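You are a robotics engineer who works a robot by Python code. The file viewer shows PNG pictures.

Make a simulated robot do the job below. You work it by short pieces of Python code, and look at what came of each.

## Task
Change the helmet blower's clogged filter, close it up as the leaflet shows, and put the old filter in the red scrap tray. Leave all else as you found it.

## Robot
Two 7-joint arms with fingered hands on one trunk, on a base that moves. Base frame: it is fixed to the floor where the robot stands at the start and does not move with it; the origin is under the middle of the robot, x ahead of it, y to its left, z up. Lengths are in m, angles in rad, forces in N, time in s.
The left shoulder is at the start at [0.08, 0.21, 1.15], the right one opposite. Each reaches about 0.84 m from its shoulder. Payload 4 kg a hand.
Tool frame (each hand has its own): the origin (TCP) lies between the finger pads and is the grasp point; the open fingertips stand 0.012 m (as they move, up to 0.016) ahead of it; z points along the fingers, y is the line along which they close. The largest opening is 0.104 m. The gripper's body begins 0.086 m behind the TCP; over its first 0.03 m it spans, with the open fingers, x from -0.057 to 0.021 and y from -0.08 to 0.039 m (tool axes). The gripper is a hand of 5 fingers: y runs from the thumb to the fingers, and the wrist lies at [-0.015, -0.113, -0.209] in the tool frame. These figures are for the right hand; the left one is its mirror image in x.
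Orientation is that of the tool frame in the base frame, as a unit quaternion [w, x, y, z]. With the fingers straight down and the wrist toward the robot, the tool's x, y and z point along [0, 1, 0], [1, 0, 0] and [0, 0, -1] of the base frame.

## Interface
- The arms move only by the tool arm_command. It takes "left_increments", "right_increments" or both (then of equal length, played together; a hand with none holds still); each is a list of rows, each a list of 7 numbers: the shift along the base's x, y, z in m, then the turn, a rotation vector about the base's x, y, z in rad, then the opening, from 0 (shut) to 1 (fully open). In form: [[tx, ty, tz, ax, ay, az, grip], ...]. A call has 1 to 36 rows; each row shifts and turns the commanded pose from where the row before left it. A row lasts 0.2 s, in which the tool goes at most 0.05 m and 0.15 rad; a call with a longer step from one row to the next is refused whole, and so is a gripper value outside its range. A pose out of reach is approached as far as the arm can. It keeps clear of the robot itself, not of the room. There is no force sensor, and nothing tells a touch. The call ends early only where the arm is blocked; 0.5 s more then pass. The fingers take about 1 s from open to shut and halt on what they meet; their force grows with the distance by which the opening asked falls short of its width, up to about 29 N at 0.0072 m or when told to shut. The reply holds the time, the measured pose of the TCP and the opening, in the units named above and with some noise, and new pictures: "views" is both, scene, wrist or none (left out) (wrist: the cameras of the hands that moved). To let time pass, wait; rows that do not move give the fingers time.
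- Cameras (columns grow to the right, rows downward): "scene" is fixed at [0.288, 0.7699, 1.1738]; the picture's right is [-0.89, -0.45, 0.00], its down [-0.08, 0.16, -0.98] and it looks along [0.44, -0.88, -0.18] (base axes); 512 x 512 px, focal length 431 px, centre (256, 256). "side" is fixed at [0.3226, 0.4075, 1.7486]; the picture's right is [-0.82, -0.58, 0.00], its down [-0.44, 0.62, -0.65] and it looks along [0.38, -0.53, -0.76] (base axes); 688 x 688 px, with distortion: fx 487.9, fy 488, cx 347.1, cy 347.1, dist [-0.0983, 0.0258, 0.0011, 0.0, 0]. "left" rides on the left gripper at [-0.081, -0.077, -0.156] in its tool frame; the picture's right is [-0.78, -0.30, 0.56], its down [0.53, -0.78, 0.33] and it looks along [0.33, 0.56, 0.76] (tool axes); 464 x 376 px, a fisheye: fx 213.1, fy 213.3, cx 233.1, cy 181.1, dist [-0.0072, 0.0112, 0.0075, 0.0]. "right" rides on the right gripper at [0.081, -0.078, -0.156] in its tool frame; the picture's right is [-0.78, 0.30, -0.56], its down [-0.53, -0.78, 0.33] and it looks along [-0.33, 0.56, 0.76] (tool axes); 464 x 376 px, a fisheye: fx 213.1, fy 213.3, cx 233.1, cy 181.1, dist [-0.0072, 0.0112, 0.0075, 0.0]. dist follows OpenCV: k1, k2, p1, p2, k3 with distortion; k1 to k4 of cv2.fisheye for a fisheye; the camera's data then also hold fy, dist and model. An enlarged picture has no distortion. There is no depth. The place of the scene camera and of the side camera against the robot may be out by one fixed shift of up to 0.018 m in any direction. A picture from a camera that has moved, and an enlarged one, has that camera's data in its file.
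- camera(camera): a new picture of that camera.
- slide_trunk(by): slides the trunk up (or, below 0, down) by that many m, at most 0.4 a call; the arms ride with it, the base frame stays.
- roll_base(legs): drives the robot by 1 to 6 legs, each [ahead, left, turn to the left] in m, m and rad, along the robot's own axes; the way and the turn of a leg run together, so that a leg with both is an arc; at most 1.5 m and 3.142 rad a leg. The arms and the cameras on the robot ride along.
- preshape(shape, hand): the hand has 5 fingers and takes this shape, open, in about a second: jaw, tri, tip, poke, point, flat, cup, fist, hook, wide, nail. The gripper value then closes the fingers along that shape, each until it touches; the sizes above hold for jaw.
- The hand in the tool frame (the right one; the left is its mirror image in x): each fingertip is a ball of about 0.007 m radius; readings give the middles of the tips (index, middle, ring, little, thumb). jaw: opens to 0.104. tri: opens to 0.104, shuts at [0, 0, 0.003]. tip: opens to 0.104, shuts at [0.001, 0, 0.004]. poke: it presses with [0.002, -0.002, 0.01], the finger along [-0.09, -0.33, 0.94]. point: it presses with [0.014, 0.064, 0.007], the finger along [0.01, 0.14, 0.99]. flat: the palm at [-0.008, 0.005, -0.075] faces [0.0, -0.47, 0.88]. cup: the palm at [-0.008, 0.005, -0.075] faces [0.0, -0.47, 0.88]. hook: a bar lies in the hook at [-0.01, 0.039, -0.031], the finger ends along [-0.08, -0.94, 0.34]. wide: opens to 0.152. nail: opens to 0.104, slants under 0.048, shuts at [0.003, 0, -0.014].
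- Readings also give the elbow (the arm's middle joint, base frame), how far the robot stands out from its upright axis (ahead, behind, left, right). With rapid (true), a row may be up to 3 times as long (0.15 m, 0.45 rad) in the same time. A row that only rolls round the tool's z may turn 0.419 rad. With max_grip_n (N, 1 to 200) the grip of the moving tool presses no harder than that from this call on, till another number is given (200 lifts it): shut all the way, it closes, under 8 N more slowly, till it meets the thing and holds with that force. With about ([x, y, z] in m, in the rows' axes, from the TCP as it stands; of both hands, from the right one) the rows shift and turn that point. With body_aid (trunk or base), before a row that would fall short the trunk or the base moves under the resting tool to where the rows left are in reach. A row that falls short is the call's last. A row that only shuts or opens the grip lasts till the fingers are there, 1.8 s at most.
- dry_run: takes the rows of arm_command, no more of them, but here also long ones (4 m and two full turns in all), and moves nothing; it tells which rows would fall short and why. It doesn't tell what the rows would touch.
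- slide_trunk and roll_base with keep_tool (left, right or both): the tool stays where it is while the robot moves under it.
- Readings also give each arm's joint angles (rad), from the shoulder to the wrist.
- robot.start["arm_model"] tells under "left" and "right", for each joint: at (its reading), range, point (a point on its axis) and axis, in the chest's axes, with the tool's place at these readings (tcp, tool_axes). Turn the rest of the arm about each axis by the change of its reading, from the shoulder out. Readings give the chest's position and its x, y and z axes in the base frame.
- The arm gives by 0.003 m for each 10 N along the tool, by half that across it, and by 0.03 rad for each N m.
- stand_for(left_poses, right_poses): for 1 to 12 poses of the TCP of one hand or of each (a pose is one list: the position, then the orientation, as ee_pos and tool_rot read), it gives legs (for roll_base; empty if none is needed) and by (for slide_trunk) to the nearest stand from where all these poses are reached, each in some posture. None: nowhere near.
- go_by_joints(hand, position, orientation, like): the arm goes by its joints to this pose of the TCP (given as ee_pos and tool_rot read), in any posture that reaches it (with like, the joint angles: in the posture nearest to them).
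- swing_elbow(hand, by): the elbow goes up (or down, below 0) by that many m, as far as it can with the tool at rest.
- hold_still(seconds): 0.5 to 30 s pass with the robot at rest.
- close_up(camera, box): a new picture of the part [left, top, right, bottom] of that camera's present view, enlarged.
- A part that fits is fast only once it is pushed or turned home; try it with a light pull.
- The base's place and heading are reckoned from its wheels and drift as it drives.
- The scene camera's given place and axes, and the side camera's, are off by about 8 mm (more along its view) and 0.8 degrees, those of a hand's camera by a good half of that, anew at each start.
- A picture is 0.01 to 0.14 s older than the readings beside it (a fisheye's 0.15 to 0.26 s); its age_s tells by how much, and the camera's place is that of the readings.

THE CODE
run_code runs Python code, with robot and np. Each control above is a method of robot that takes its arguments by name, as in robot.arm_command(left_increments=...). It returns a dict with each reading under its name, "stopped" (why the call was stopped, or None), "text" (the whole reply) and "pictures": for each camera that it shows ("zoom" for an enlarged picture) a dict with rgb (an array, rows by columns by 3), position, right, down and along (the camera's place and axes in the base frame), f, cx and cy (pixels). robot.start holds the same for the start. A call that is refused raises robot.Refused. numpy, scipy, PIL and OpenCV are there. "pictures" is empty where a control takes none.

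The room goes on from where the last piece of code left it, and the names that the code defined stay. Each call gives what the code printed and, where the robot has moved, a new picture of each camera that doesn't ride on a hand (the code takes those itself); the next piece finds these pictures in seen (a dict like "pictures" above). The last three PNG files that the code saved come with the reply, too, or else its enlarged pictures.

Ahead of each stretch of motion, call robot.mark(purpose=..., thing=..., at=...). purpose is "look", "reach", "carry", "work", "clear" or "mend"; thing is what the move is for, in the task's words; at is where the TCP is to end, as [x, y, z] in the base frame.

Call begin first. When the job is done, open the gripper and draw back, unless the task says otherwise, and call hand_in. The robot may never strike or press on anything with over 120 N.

Request:
begin()

```text
The code runs in /workdir/runs/start0.
clock: 0.0
left_ee_pos: [0.4765, -0.004, 1.1377]
left_tool_rot: [-0.001, 0.708, 0.707, -0.001]
left_grip_width: 0.1037
left_shape: jaw
left_fingertips: [[-0.0058, 0.0581, 0.0031], [0.0111, 0.0587, 0.0037], [0.0278, 0.0603, 0.0001], [0.0432, 0.0569, -0.0187], [0.0002, -0.059, 0.002]]
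left_joint angles: [-0.986, 1.398, 0.464, 1.571, -1.03, -2.012, -0.131]
left_elbow: [0.2351, -0.0379, 1.0801]
right_ee_pos: [0.3099, -0.4239, 1.1035]
right_tool_rot: [-0.001, 0.707, 0.707, 0.0]
right_grip_width: 0.1035
right_shape: jaw
right_fingertips: [[0.0065, 0.0569, 0.0029], [-0.0106, 0.0586, 0.0035], [-0.0281, 0.0596, -0.0001], [-0.0431, 0.0568, -0.0191], [-0.0003, -0.0588, 0.0017]]
right_joint angles: [1.607, 1.297, -0.51, 1.953, 1.527, -2.012, 0.138]
right_elbow: [0.0611, -0.4935, 1.0524]
trunk travel left (down, up): [-0.525, 0.315]
robot x, y, heading: [0.0006, 0.0017, -0.002]
stands out: [0.552, 0.27, 0.297, 0.555]
chest position: [0.0028, -0.0012, 1.1499]
chest axes: [[1.0, 0.0, -0.0018], [0.0, 1.0, 0.0019], [0.0018, -0.0019, 1.0]]
at 0 s; pictures: scene, side
```

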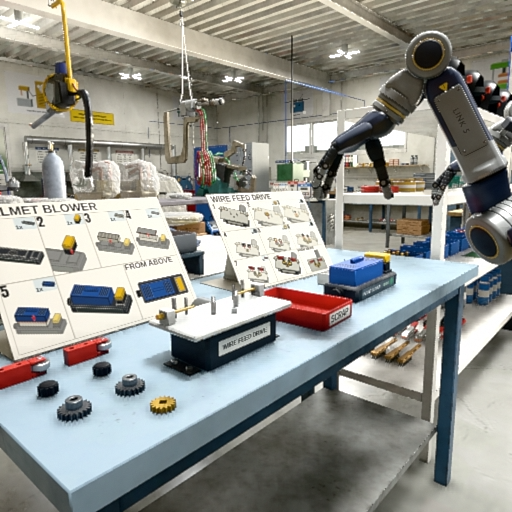

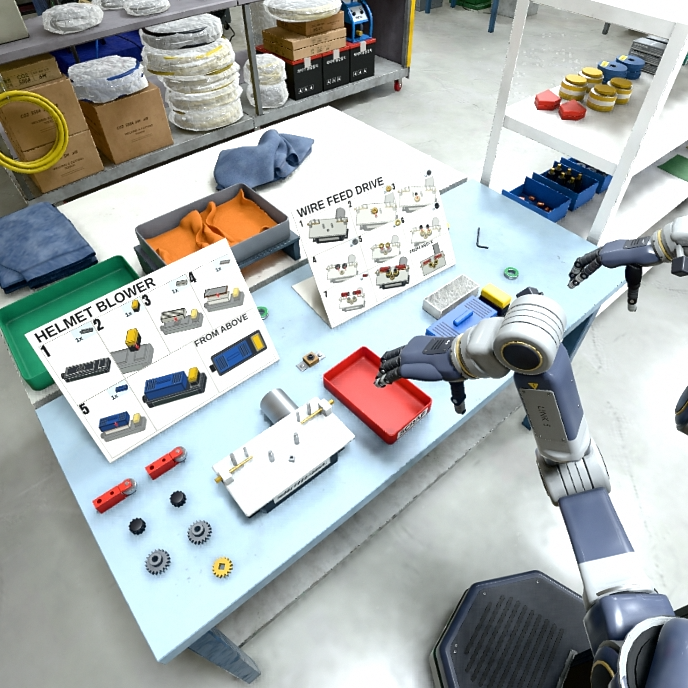

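```python
from PIL import Image
import cv2
def save(p,name):
    Image.fromarray(np.asarray(p['rgb']).astype(np.uint8)).save(name)
z1=robot.close_up(camera='side',box=[15,230,285,470])['pictures']['zoom']
z2=robot.close_up(camera='scene',box=[0,180,210,370])['pictures']['zoom']
z3=robot.close_up(camera='side',box=[400,240,550,390])['pictures']['zoom']
save(z1,'a.png');save(z2,'b.png');save(z3,'c.png')
print({k:v for k,v in z1.items() if k!='rgb'}, z1['rgb'].shape)
print(robot.start.keys())
print(robot.start['arm_model'])
```

```text
{'position': array([0.3226, 0.4075, 1.7486]), 'right': array([-0.8172, -0.5764,  0.    ]), 'down': array([-0.4362,  0.6184, -0.6537]), 'along': array([ 0.3768, -0.5342, -0.7568]), 'f': 1170.1, 'cx': 837.0, 'cy': 337.4, 'age_s': 0.064} (688, 688, 3)
dict_keys(['stopped', 'text', 'clock', 'left_ee_pos', 'left_tool_rot', 'left_grip_width', 'left_shape', 'left_fingertips', 'left_joint angles', 'left_elbow', 'right_ee_pos', 'right_tool_rot', 'right_grip_width', 'right_shape', 'right_fingertips', 'right_joint angles', 'right_elbow', 'trunk travel left (down, up)', 'robot x, y, heading', 'stands out', 'chest position', 'chest axes', 'pictures', 'arm_model'])
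{'left': {'at': [-0.98541, 1.39731, 0.46408, 1.5708, -1.0294, -2.01271, -0.13107], 'range': [[-1.8675, 1.8675], [-1.15192, 2.16421], [-2.56563, 2.56563], [0.03491, 2.56563], [-2.86234, 2.86234], [-2.00713, 2.00713], [-3.00197, 3.00197]], 'point': [[0.0778, 0.2124, 0.0698], [0.0779, 0.2122, -0.0002], [0.1269, 0.1383, -0.0155], [0.2322, -0.0366, -0.0688], [0.2651, -0.0086, 0.0192], [0.3583, 0.016, 0.199], [0.4005, 0.0158, 0.1432]], 'axis': [[-0.0018, 0.0019, 1.0], [-0.8335, -0.5525, -0.0004], [-0.5445, 0.8214, 0.17], [-0.7035, -0.5576, 0.4407], [-0.4568, -0.1203, -0.8814], [0.1042, -0.9912, 0.0814], [-0.6033, 0.0021, 0.7975]], 'slides': [False, False, False, False, False, False, False], 'tcp': [0.4722, 0.0004, -0.01], 'tool_axes': [[0.0001, 1.0, -0.0025], [1.0, -0.0001, 0.0018], [0.0018, -0.0025, -1.0]]}, 'right': {'at': [1.60658, 1.29713, -0.51051, 1.95355, 1.52734, -2.01184, 0.13736], 'range': [[-1.8675, 1.8675], [-1.15192, 2.16421], [-2.56563, 2.56563], [0.03491, 2.56563], [-2.86234, 2.86234], [-2.00713, 2.00713], [-3.00197, 3.00197]], 'point': [[0.0778, -0.2076, 0.0706], [0.0779, -0.2078, 0.0006], [0.0749, -0.2944, -0.0235], [0.0582, -0.4915, -0.0967], [0.099, -0.4597, -0.0135], [0.1921, -0.4339, 0.1662], [0.2344, -0.4341, 0.1104]], 'axis': [[0.0018, -0.0019, -1.0], [-0.9994, 0.0358, -0.0019], [-0.034, -0.9627, -0.2684], [-0.8775, -0.0997, 0.469], [0.4564, 0.1263, 0.8808], [0.1089, -0.9904, 0.0856], [0.6038, -0.0025, -0.7971]], 'slides': [False, False, False, False, False, False, False], 'tcp': [0.3061, -0.4196, -0.0428], 'tool_axes': [[0.0003, 1.0, -0.003], [1.0, -0.0003, 0.0025], [0.0025, -0.003, -1.0]]}}
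at 0 s; pictures: a.png, b.png, c.png
```

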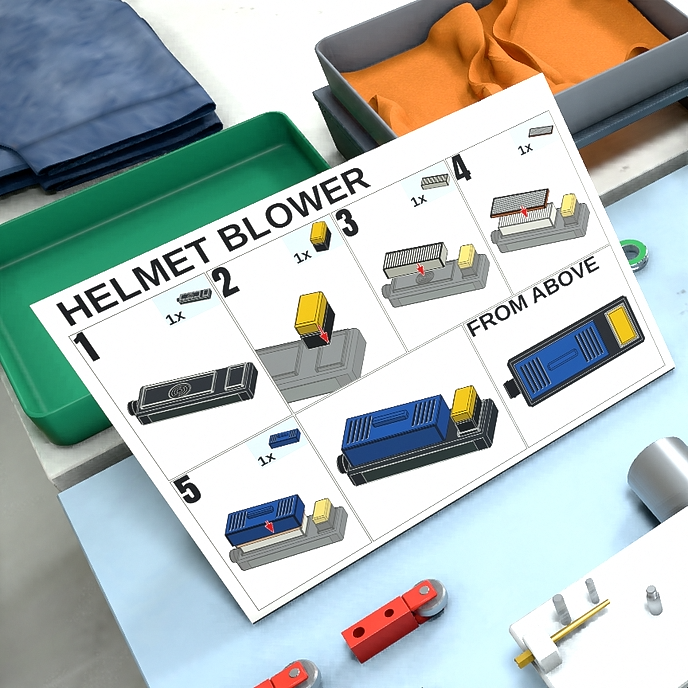

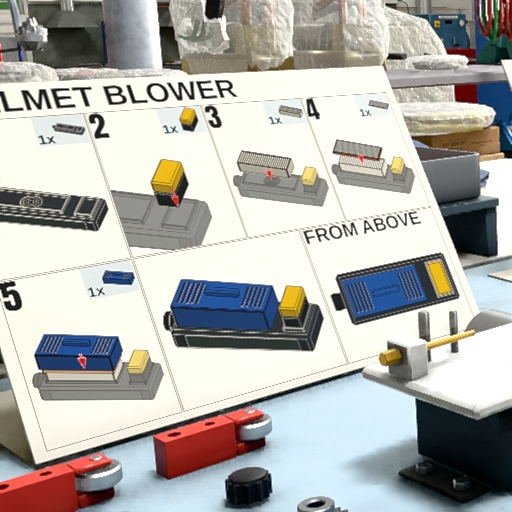

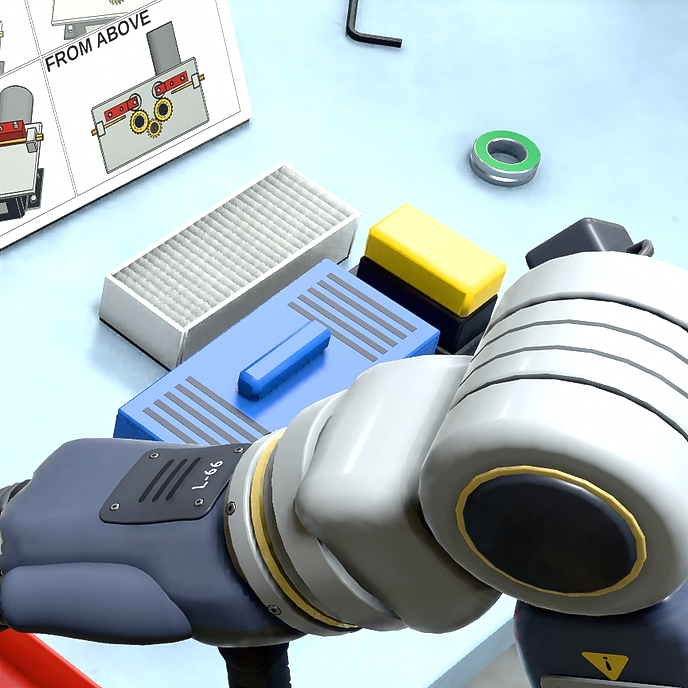

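```python
z1=robot.close_up(camera='side',box=[150,260,260,370])['pictures']['zoom']
z2=robot.close_up(camera='scene',box=[305,230,405,330])['pictures']['zoom']
z3=robot.close_up(camera='side',box=[85,345,225,465])['pictures']['zoom']
save(z1,'a.png');save(z2,'b.png');save(z3,'c.png')
```

```text
at 0 s; pictures: a.png, b.png, c.png
```

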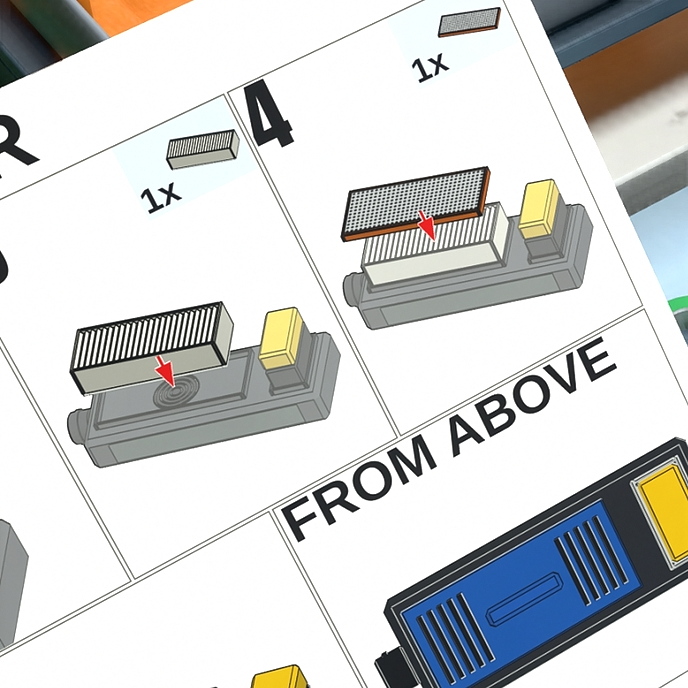

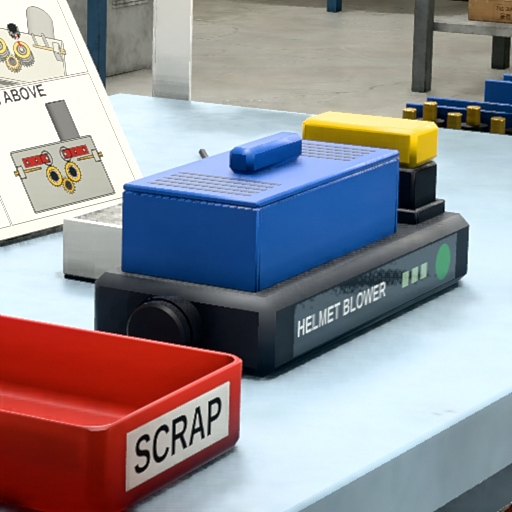

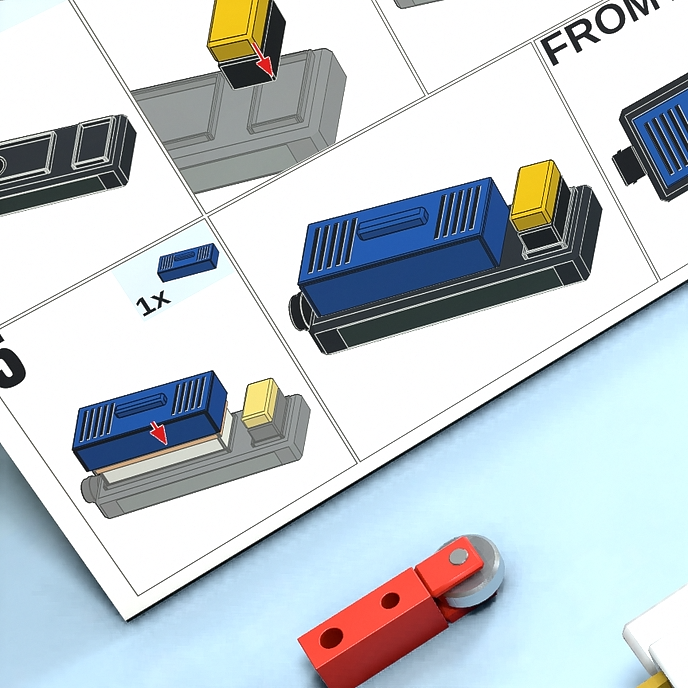

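```python
pl=robot.camera(camera='left')['pictures']['left']
pr=robot.camera(camera='right')['pictures']['right']
for p,n in((pl,'a.png'),(pr,'b.png')):
    Image.fromarray(p['rgb']).resize((928,752),Image.LANCZOS).save(n)
    print({k:v for k,v in p.items() if k!='rgb'})
z=robot.close_up(camera='side',box=[160,270,200,340])['pictures']['zoom']
save(z,'c.png')
```

```text
{'position': array([ 0.3992, -0.0851,  1.2932]), 'right': array([-0.2972, -0.7759, -0.5564]), 'down': array([-0.7777,  0.5348, -0.3305]), 'along': array([ 0.554 ,  0.3345, -0.7623]), 'f': 213.1, 'cx': 233.1, 'cy': 181.1, 'fy': 213.3, 'dist': array([-0.0072,  0.0112,  0.0075,  0.    ]), 'model': 'fisheye', 'age_s': 0.219}
{'position': array([ 0.2318, -0.3445,  1.2598]), 'right': array([ 0.2974, -0.7768,  0.5551]), 'down': array([-0.7772, -0.5347, -0.3318]), 'along': array([ 0.5544, -0.3327, -0.7628]), 'f': 213.1, 'cx': 233.1, 'cy': 181.1, 'fy': 213.3, 'dist': array([-0.0072,  0.0112,  0.0075,  0.    ]), 'model': 'fisheye', 'age_s': 0.248}
at 0 s; pictures: a.png, b.png, c.png
```

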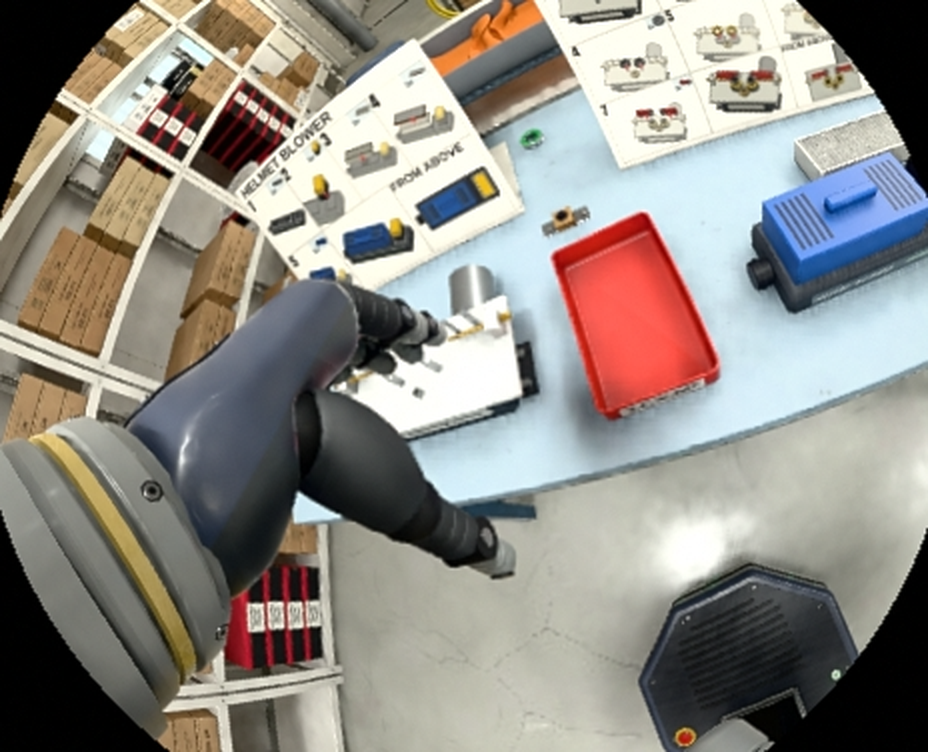

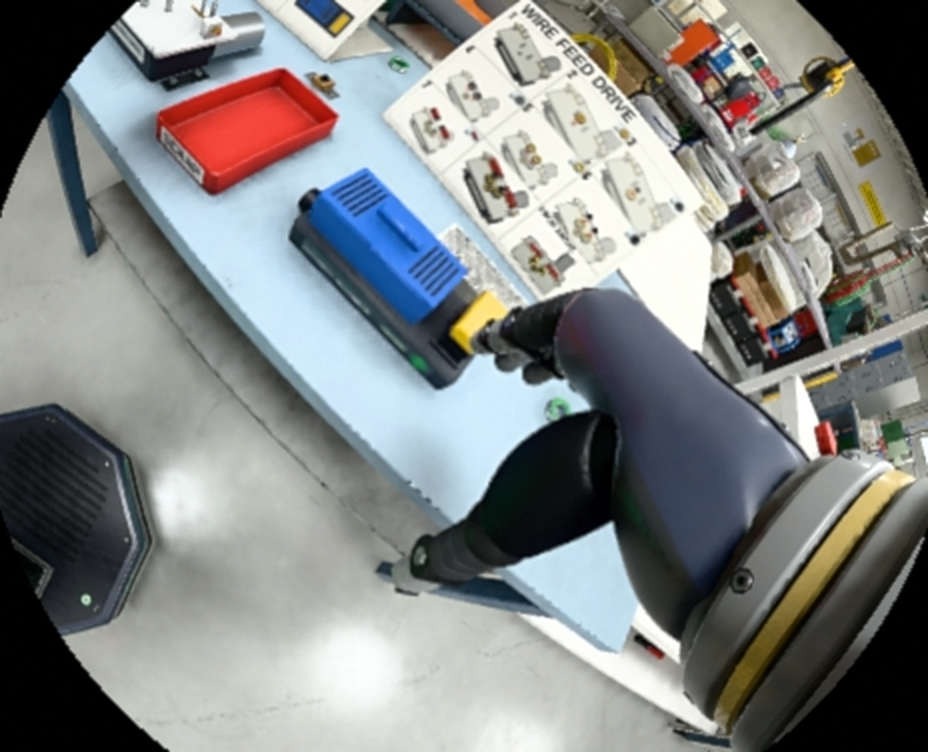

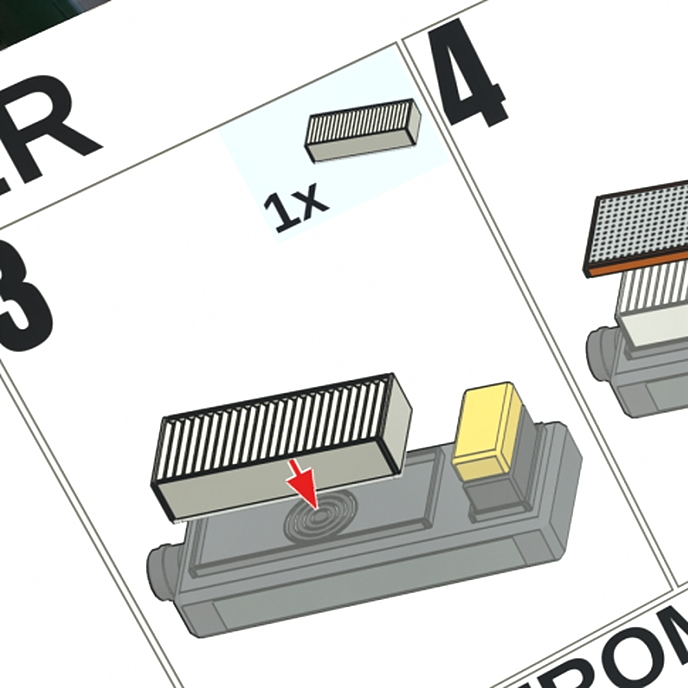

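```python
def ray(p,u,v):
    x=(u-p['cx'])/p['f']; y=(v-p['cy'])/p.get('fy',p['f'])
    if p.get('dist') is not None:
        K=np.array([[p['f'],0,p['cx']],[0,p.get('fy',p['f']),p['cy']],[0,0,1.]])
        pt=np.array([[[u,v]]],float)
        if p.get('model')=='fisheye':
            x,y=cv2.fisheye.undistortPoints(pt,K,np.array(p['dist'],float))[0,0]
        else:
            x,y=cv2.undistortPoints(pt,K,np.array(p['dist'],float))[0,0]
    d=np.array(p['along'])+x*np.array(p['right'])+y*np.array(p['down'])
    return np.array(p['position'],float),d/np.linalg.norm(d)
def tri(*obs):
    A=np.zeros((3,3));b=np.zeros(3);rs=[]
    for p,u,v in obs:
        o,d=ray(p,u,v);M=np.eye(3)-np.outer(d,d);A+=M;b+=M@o;rs.append((o,M))
    X=np.linalg.solve(A,b)
    return X.round(4),[round(float(np.linalg.norm(M@(X-o))),4) for o,M in rs]
def onz(p,u,v,z):
    o,d=ray(p,u,v);return (o+d*(z-o[2])/d[2]).round(4)
def proj(p,X):
    X=np.array(X,float)-p['position']
    c=np.array([X@p['right'],X@p['down'],X@p['along']])
    if p.get('dist') is not None:
        K=np.array([[p['f'],0,p['cx']],[0,p.get('fy',p['f']),p['cy']],[0,0,1.]])
        if p.get('model')=='fisheye':
            return cv2.fisheye.projectPoints(c.reshape(1,1,3),np.zeros(3),np.zeros(3),K,np.array(p['dist'],float))[0][0,0]
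        return cv2.projectPoints(c.reshape(1,1,3),np.zeros(3),np.zeros(3),K,np.array(p['dist'],float))[0][0,0]
    return np.array([p['cx']+p['f']*c[0]/c[2],p['cy']+p.get('fy',p['f'])*c[1]/c[2]])
def zoom(cam,box): return robot.close_up(camera=cam,box=[int(b) for b in box])['pictures']['zoom']
def big(p,name,s=2):
    im=Image.fromarray(p['rgb']); im.resize((im.width*s,im.height*s),Image.LANCZOS).save(name)
ZL=zoom('left',[364,45,464,165]); ZR=zoom('right',[135,75,275,205]); ZS=zoom('scene',[305,230,405,330]); ZD=zoom('side',[400,240,550,390])
big(ZL,'a.png');big(ZR,'b.png');big(ZS,'c.png')
for z in (ZL,ZR,ZS): print(z['rgb'].shape,{k:v for k,v in z.items() if k!='rgb'})
```

```text
(464, 464, 3) {'position': array([ 0.3992, -0.0851,  1.2932]), 'right': array([-0.2972, -0.7759, -0.5564]), 'down': array([-0.7777,  0.5348, -0.3305]), 'along': array([ 0.554 ,  0.3345, -0.7623]), 'f': 225.5, 'cx': -19.7, 'cy': 483.4, 'age_s': 0.219}
(464, 464, 3) {'position': array([ 0.2318, -0.3445,  1.2598]), 'right': array([ 0.2974, -0.7768,  0.5551]), 'down': array([-0.7772, -0.5347, -0.3318]), 'along': array([ 0.5544, -0.3327, -0.7628]), 'f': 606.5, 'cx': 331.6, 'cy': 374.2, 'age_s': 0.248}
(512, 512, 3) {'position': array([0.288 , 0.7699, 1.1738]), 'right': array([-0.8927, -0.4507,  0.    ]), 'down': array([-0.0799,  0.1583, -0.9842]), 'along': array([ 0.4436, -0.8785, -0.1773]), 'f': 2205.6, 'cx': -250.9, 'cy': 133.1, 'age_s': 0.063}
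at 0 s; pictures: a.png, b.png, c.png
```

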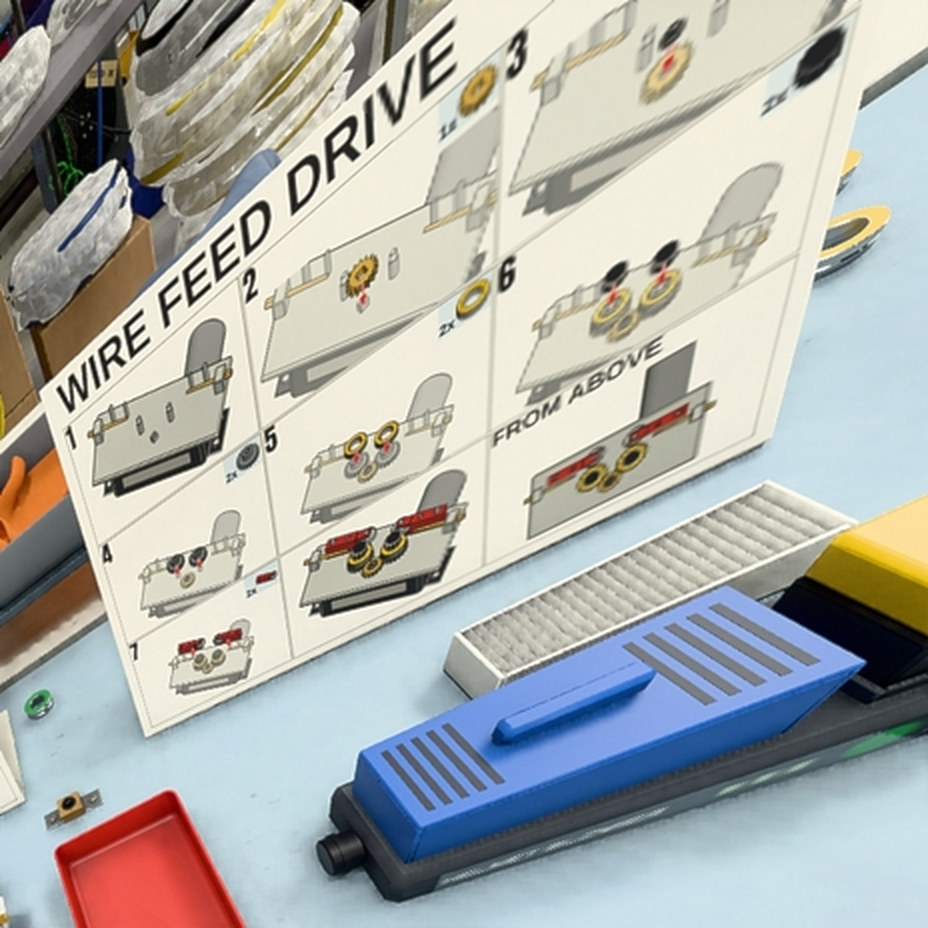

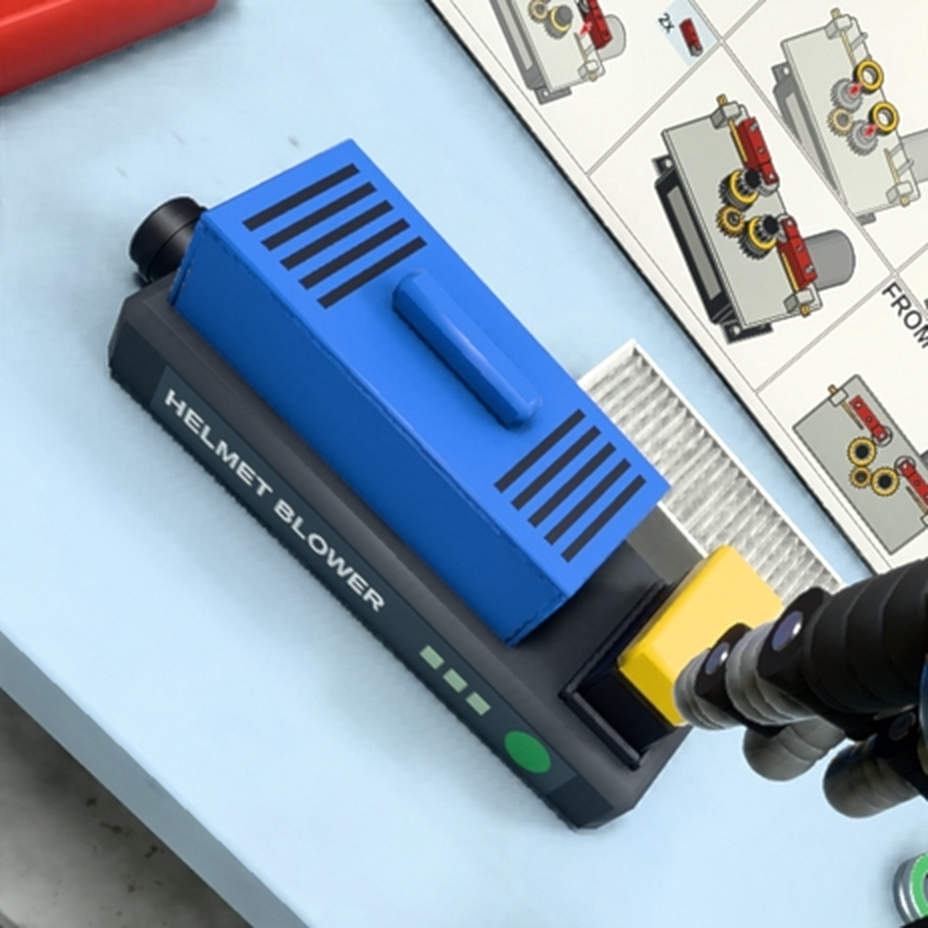

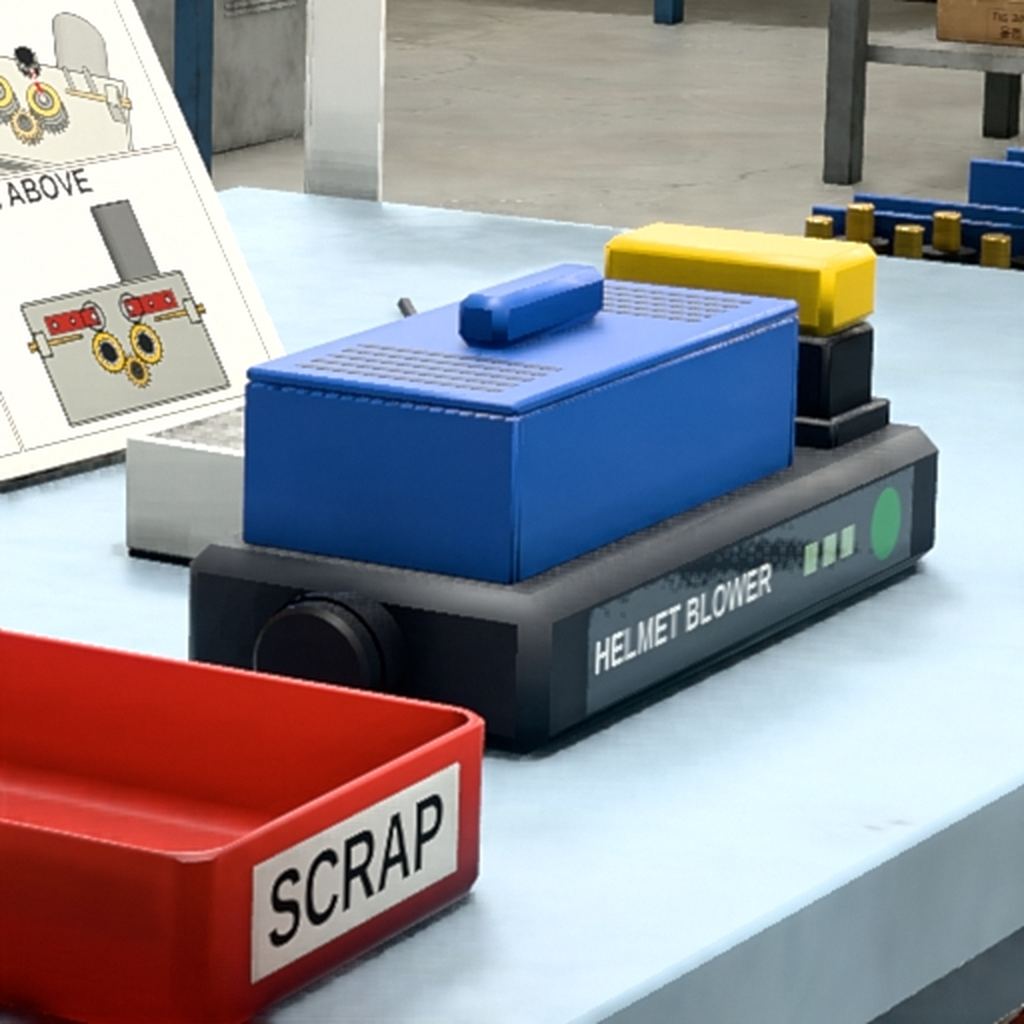

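```python
h=lambda p,u,v:(p,u/2-0.25,v/2-0.25)
pts={'A':[h(ZL,420,826),h(ZR,207,210),h(ZS,517,410)],
'B':[h(ZL,360,752),h(ZR,352,139),h(ZS,248,372),(ZD,119,408)],
'C':[h(ZL,728,586),h(ZR,669,487),(ZD,327,259)],
'D':[h(ZL,866,662),h(ZR,568,596),h(ZS,797,302),(ZD,441,332)],
'fFL':[h(ZL,457,632),h(ZR,635,340),h(ZS,127,438),(ZD,105,276)],
'fFR':[h(ZL,768,481),(ZD,284,164)],
'fNL':[h(ZL,501,681),(ZD,185,331)],
'fNR':[h(ZL,860,525),(ZD,360,213)],
'fFLb':[h(ZL,443,669),h(ZS,127,553),(ZD,99,319)],
'Ab':[h(ZL,408,864),h(ZR,169,302),h(ZS,515,583)],
'Db':[h(ZL,783,733),h(ZR,511,646),h(ZS,793,464)],
}
for k,o in pts.items():
    print(k,tri(*o), 'hands', tri(*o[:2]))
```

```text
A (array([ 0.5368, -0.2656,  0.9473]), [0.005, 0.0057, 0.0047]) hands (array([ 0.5436, -0.2669,  0.9344]), [0.0007, 0.0007])
B (array([ 0.6057, -0.2862,  0.9505]), [0.0105, 0.0066, 0.0042, 0.0132]) hands (array([ 0.6167, -0.2845,  0.9328]), [0.0002, 0.0002])
C (array([ 0.5682, -0.4472,  0.9469]), [0.0111, 0.0054, 0.0136]) hands (array([ 0.5786, -0.4503,  0.9298]), [0.0002, 0.0002])
D (array([ 0.497 , -0.4284,  0.9507]), [0.012, 0.0085, 0.0059, 0.0129]) hands (array([ 0.5053, -0.4334,  0.9284]), [0.0008, 0.0008])
fFL (array([ 0.6809, -0.4178,  0.899 ]), [0.0104, 0.006, 0.0046, 0.0124]) hands (array([ 0.6946, -0.4211,  0.8798]), [0.0003, 0.0003])
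fFR (array([ 0.624 , -0.5186,  0.9362]), [0.0118, 0.0118]) hands (array([ 0.624 , -0.5186,  0.9362]), [0.0118, 0.0118])
fNL (array([ 0.5922, -0.3441,  0.9674]), [0.0089, 0.0089]) hands (array([ 0.5922, -0.3441,  0.9674]), [0.0089, 0.0089])
fNR (array([ 0.5665, -0.4913,  0.9478]), [0.0124, 0.0124]) hands (array([ 0.5665, -0.4913,  0.9478]), [0.0124, 0.0124])
fFLb (array([ 0.6792, -0.4117,  0.8711]), [0.0099, 0.0041, 0.0133]) hands (array([ 0.6781, -0.3997,  0.8711]), [0.0004, 0.0004])
Ab (array([ 0.5346, -0.2655,  0.9039]), [0.0056, 0.0068, 0.0056]) hands (array([ 0.5419, -0.267 ,  0.8873]), [0.0009, 0.0009])
Db (array([ 0.498 , -0.4245,  0.9031]), [0.008, 0.0079, 0.0075]) hands (array([ 0.5062, -0.4337,  0.8811]), [0.0, 0.0])
at 0 s; pictures: none, as the robot has not moved
```

```python
from scipy.spatial.transform import Rotation as Rot
def Rq(q): return Rot.from_quat([q[1],q[2],q[3],q[0]])
def projN(p,X):
    X=np.array(X,float).reshape(-1,3)-p['position']
    c=np.stack([X@p['right'],X@p['down'],X@p['along']],1)
    if p.get('dist') is not None:
        K=np.array([[p['f'],0,p['cx']],[0,p.get('fy',p['f']),p['cy']],[0,0,1.]])
        if p.get('model')=='fisheye':
            return cv2.fisheye.projectPoints(c.reshape(-1,1,3),np.zeros(3),np.zeros(3),K,np.array(p['dist'],float))[0][:,0]
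        return cv2.projectPoints(c.reshape(-1,1,3),np.zeros(3),np.zeros(3),K,np.array(p['dist'],float))[0][:,0]
    return np.stack([p['cx']+p['f']*c[:,0]/c[:,2],p['cy']+p.get('fy',p['f'])*c[:,1]/c[:,2]],1)
def ortho(p,z,x0,x1,y0,y1,res=0.001,grid=0.1):
    xs=np.arange(x1,x0,-res);ys=np.arange(y1,y0,-res)
    XX,YY=np.meshgrid(xs,ys,indexing='ij')
    uv=projN(p,np.stack([XX,YY,np.full_like(XX,z)],-1)).reshape(len(xs),len(ys),2).astype(np.float32)
    im=cv2.remap(np.ascontiguousarray(p['rgb']),uv[...,0],uv[...,1],cv2.INTER_CUBIC)
    if grid:
        for x in np.arange(np.ceil(x0/grid)*grid,x1,grid):
            r=int(round((x1-x)/res));cv2.line(im,(0,r),(im.shape[1],r),(255,0,255),1);cv2.putText(im,'%.2f'%x,(2,r-2),0,0.45,(200,0,0),1)
        for y in np.arange(np.ceil(y0/grid)*grid,y1,grid):
            c=int(round((y1-y)/res));cv2.line(im,(c,0),(c,im.shape[0]),(255,0,255),1);cv2.putText(im,'%.2f'%y,(c+2,12),0,0.45,(200,0,0),1)
    return im
PS0=robot.start['pictures']['scene'];PD0=robot.start['pictures']['side']
Image.fromarray(ortho(PD0,0.865,0.3,1.05,-1.05,0.25)).save('a.png')
Image.fromarray(ortho(pr,0.85,0.3,1.05,-1.05,0.25)).save('b.png')
Image.fromarray(ortho(pl,0.85,0.3,1.05,-1.05,0.25)).save('c.png')
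```

```text
at 0 s; pictures: a.png, b.png, c.png
```

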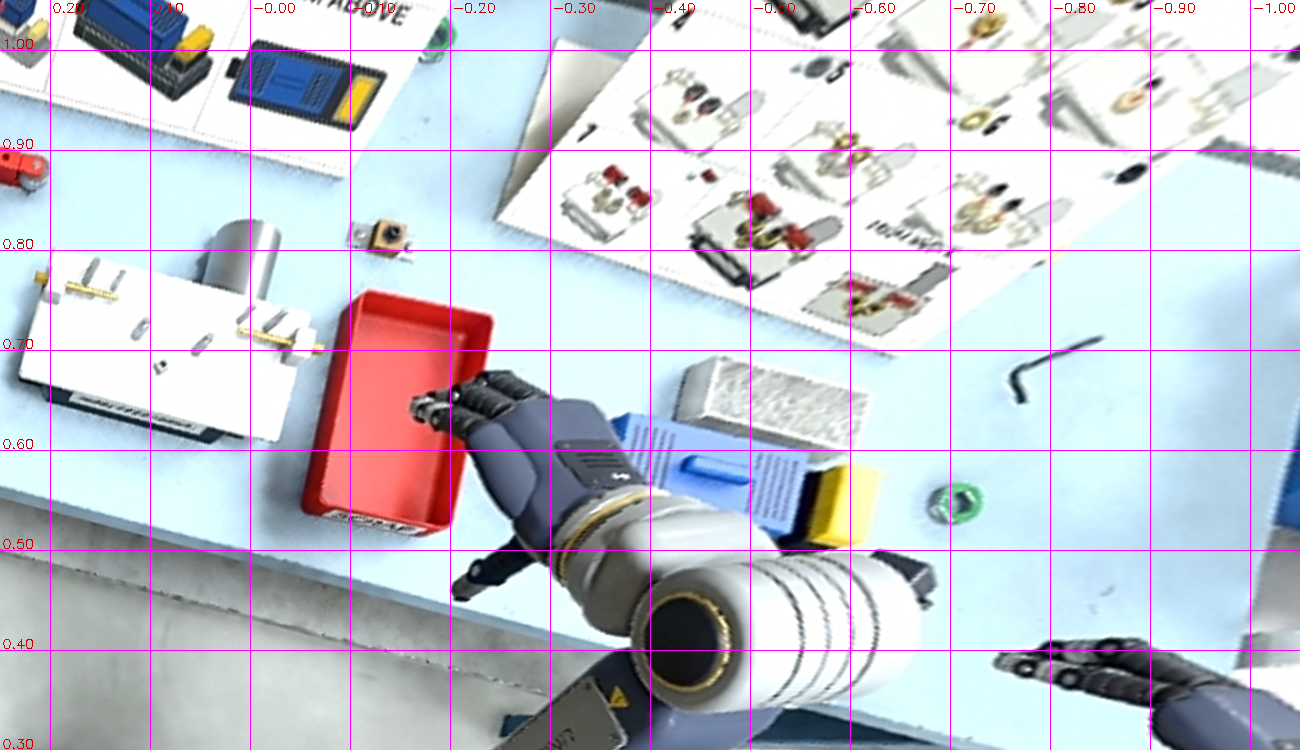

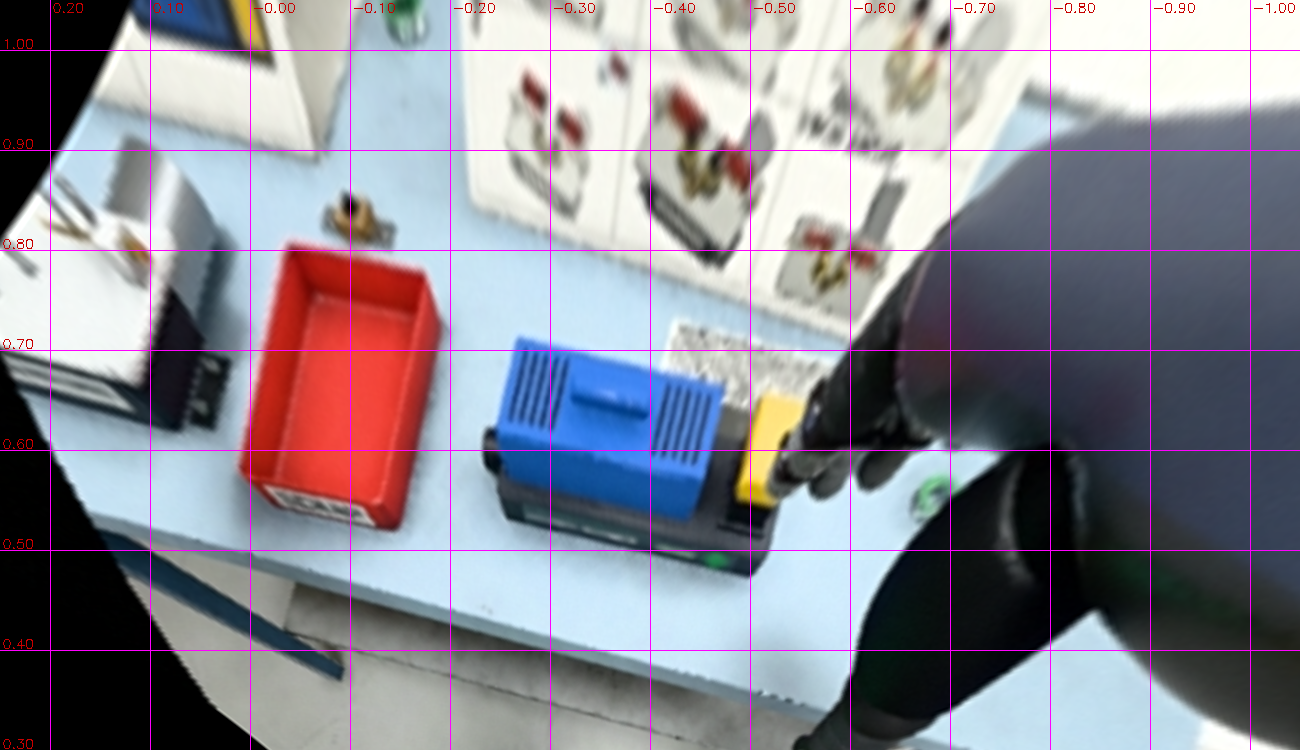

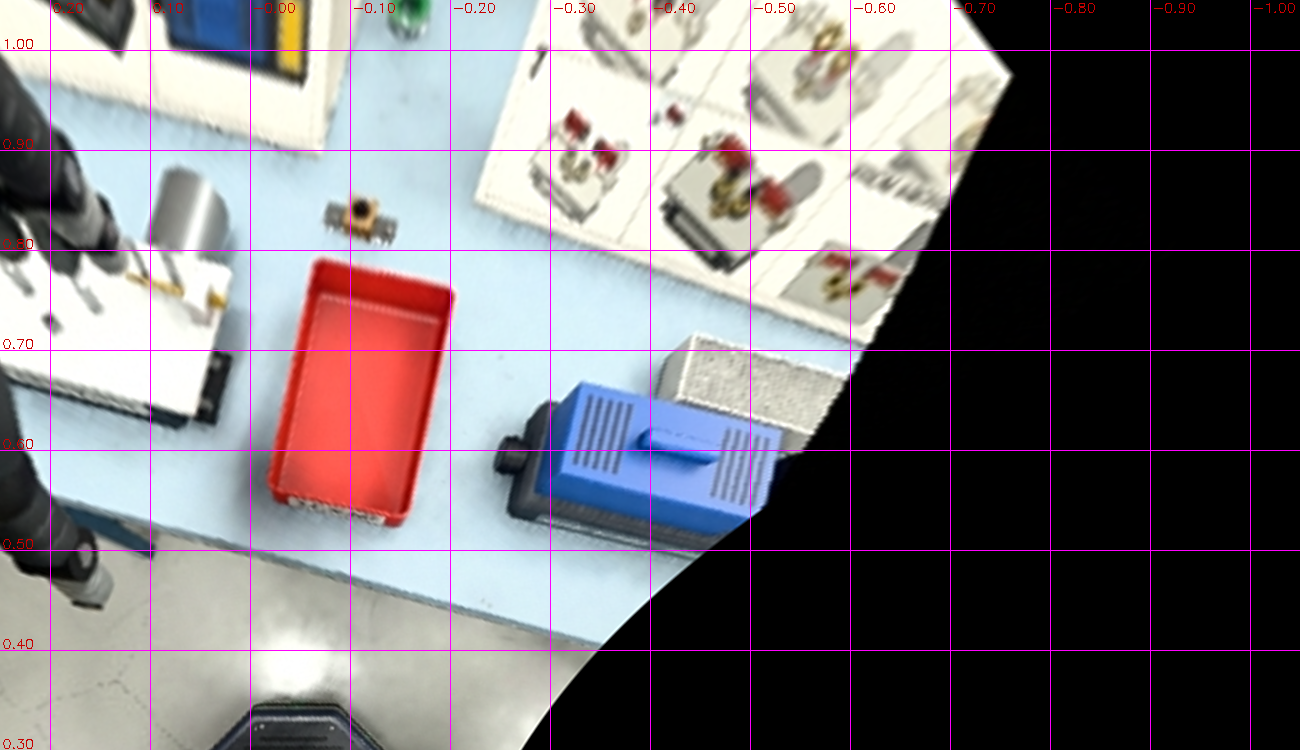

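```python
rs=[robot.camera(camera='right') for i in range(8)]
print(rs[0].keys())
print(rs[0]['text'])
P=np.array([r['pictures']['right']['position'] for r in rs]);A=np.array([r['pictures']['right']['along'] for r in rs])
print(P.mean(0),P.std(0),A.std(0))
def tipsW(r,hand='right'):
    return np.array(r[hand+'_ee_pos'])+Rq(r[hand+'_tool_rot']).apply(np.array(r[hand+'_fingertips']))
def drawtips(p,T,s=2,name='a.png'):
    im=cv2.resize(np.ascontiguousarray(p['rgb']),None,fx=s,fy=s,interpolation=cv2.INTER_CUBIC)
    for t in T:
        uv=projN(p,t)[0];d=(t-p['position'])@p['along']
        c=((uv+0.5)*s-0.5)
        cv2.circle(im,(int(c[0]),int(c[1])),int(0.007*p['f']/d*s),(255,0,0),1)
    Image.fromarray(im).save(name)
T=tipsW(robot.start)
z=zoom('right',[185,130,305,310]);drawtips(z,T,2,'a.png')
z2=zoom('side',[560,240,660,330]);drawtips(z2,T,1,'b.png')
z3=zoom('scene',[300,140,460,230]);drawtips(z3,np.vstack([T,tipsW(robot.start,'left')]),2,'c.png')
```

```text
dict_keys(['stopped', 'text', 'taken', 'pictures'])
taken
[ 0.2318 -0.3445  1.2598] [0. 0. 0.] [1.11022302e-16 0.00000000e+00 1.11022302e-16]
at 0 s; pictures: a.png, b.png, c.png
```

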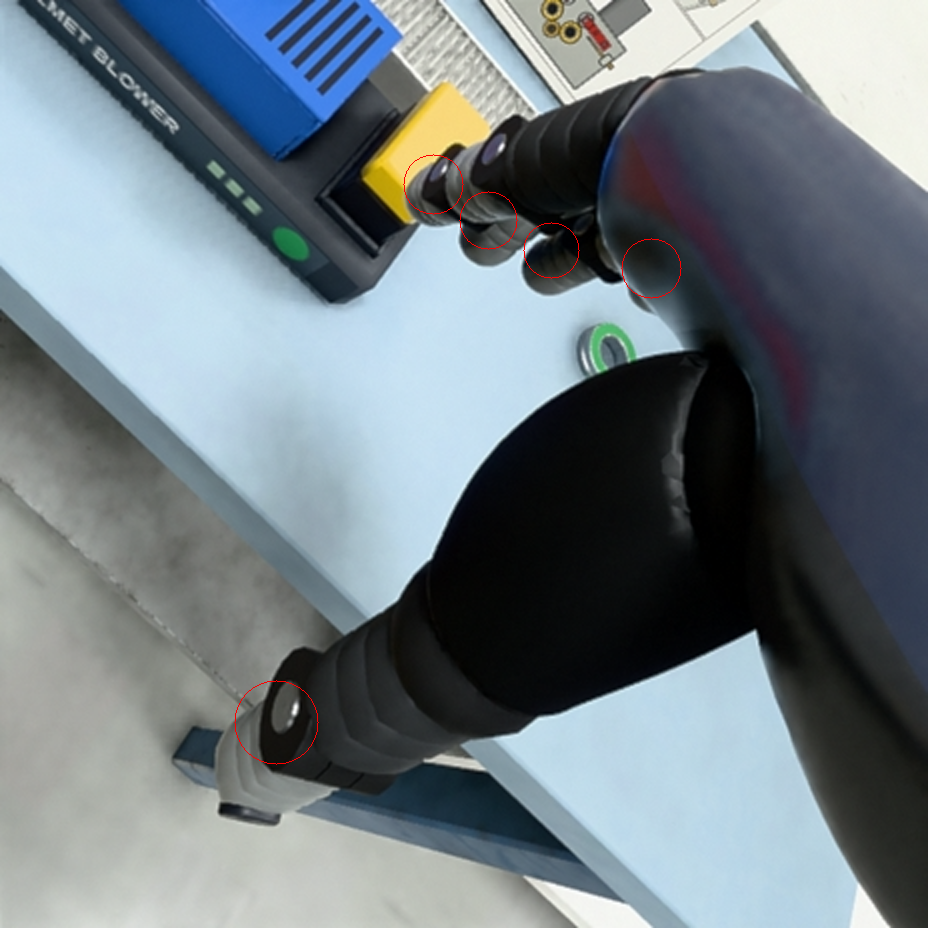

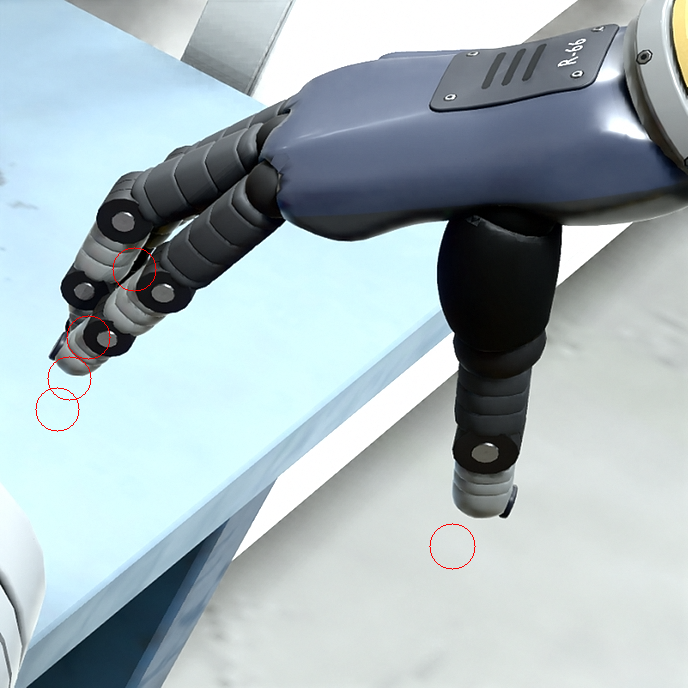

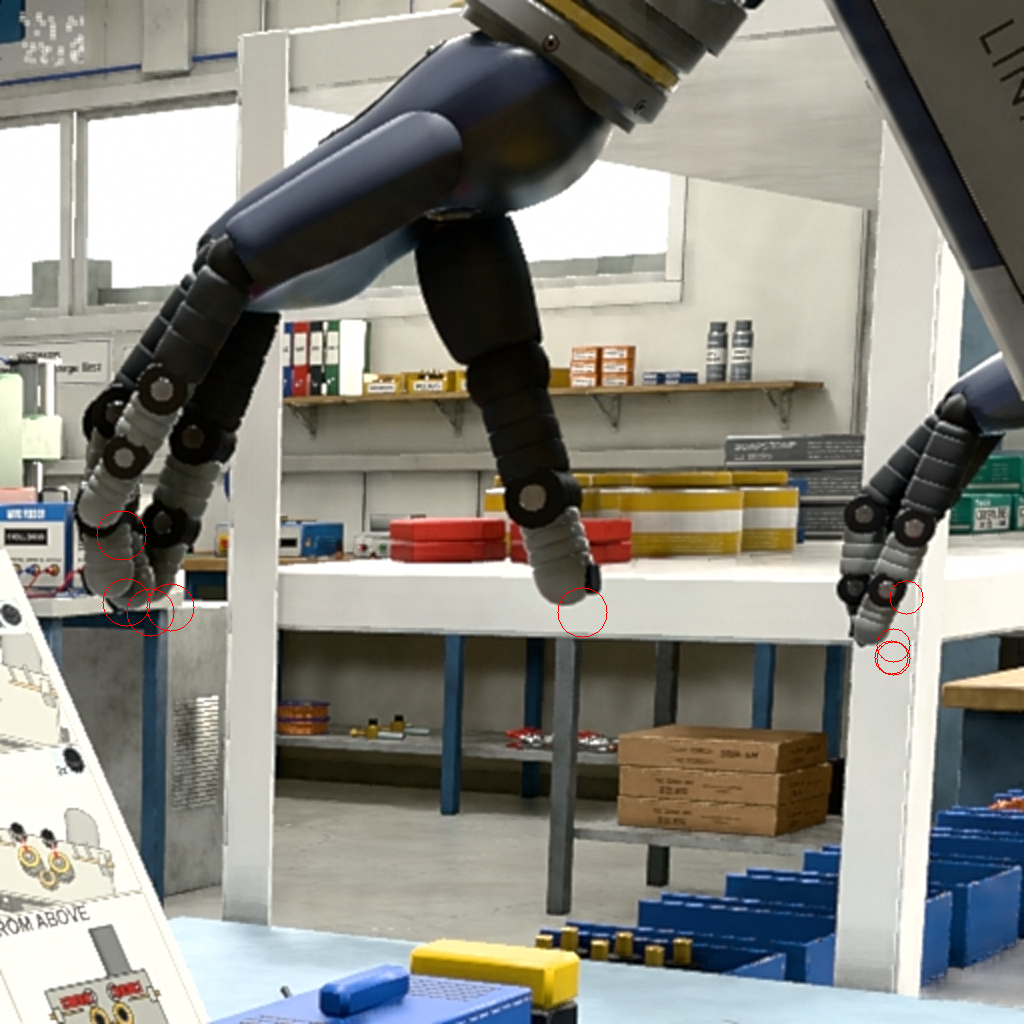

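```python
ZRt,ZDt,ZSt=z,z2,z3
TL=tipsW(robot.start,'left');TR=T
ZLt=zoom('left',[150,130,290,305]);drawtips(ZLt,TL,2,'a.png')
ZD2=zoom('side',[290,300,480,450]);drawtips(ZD2,TL,2,'b.png')
ZR2=zoom('right',[70,5,230,110]);big(ZR2,'c.png')
```

```text
at 0 s; pictures: a.png, b.png, c.png
```

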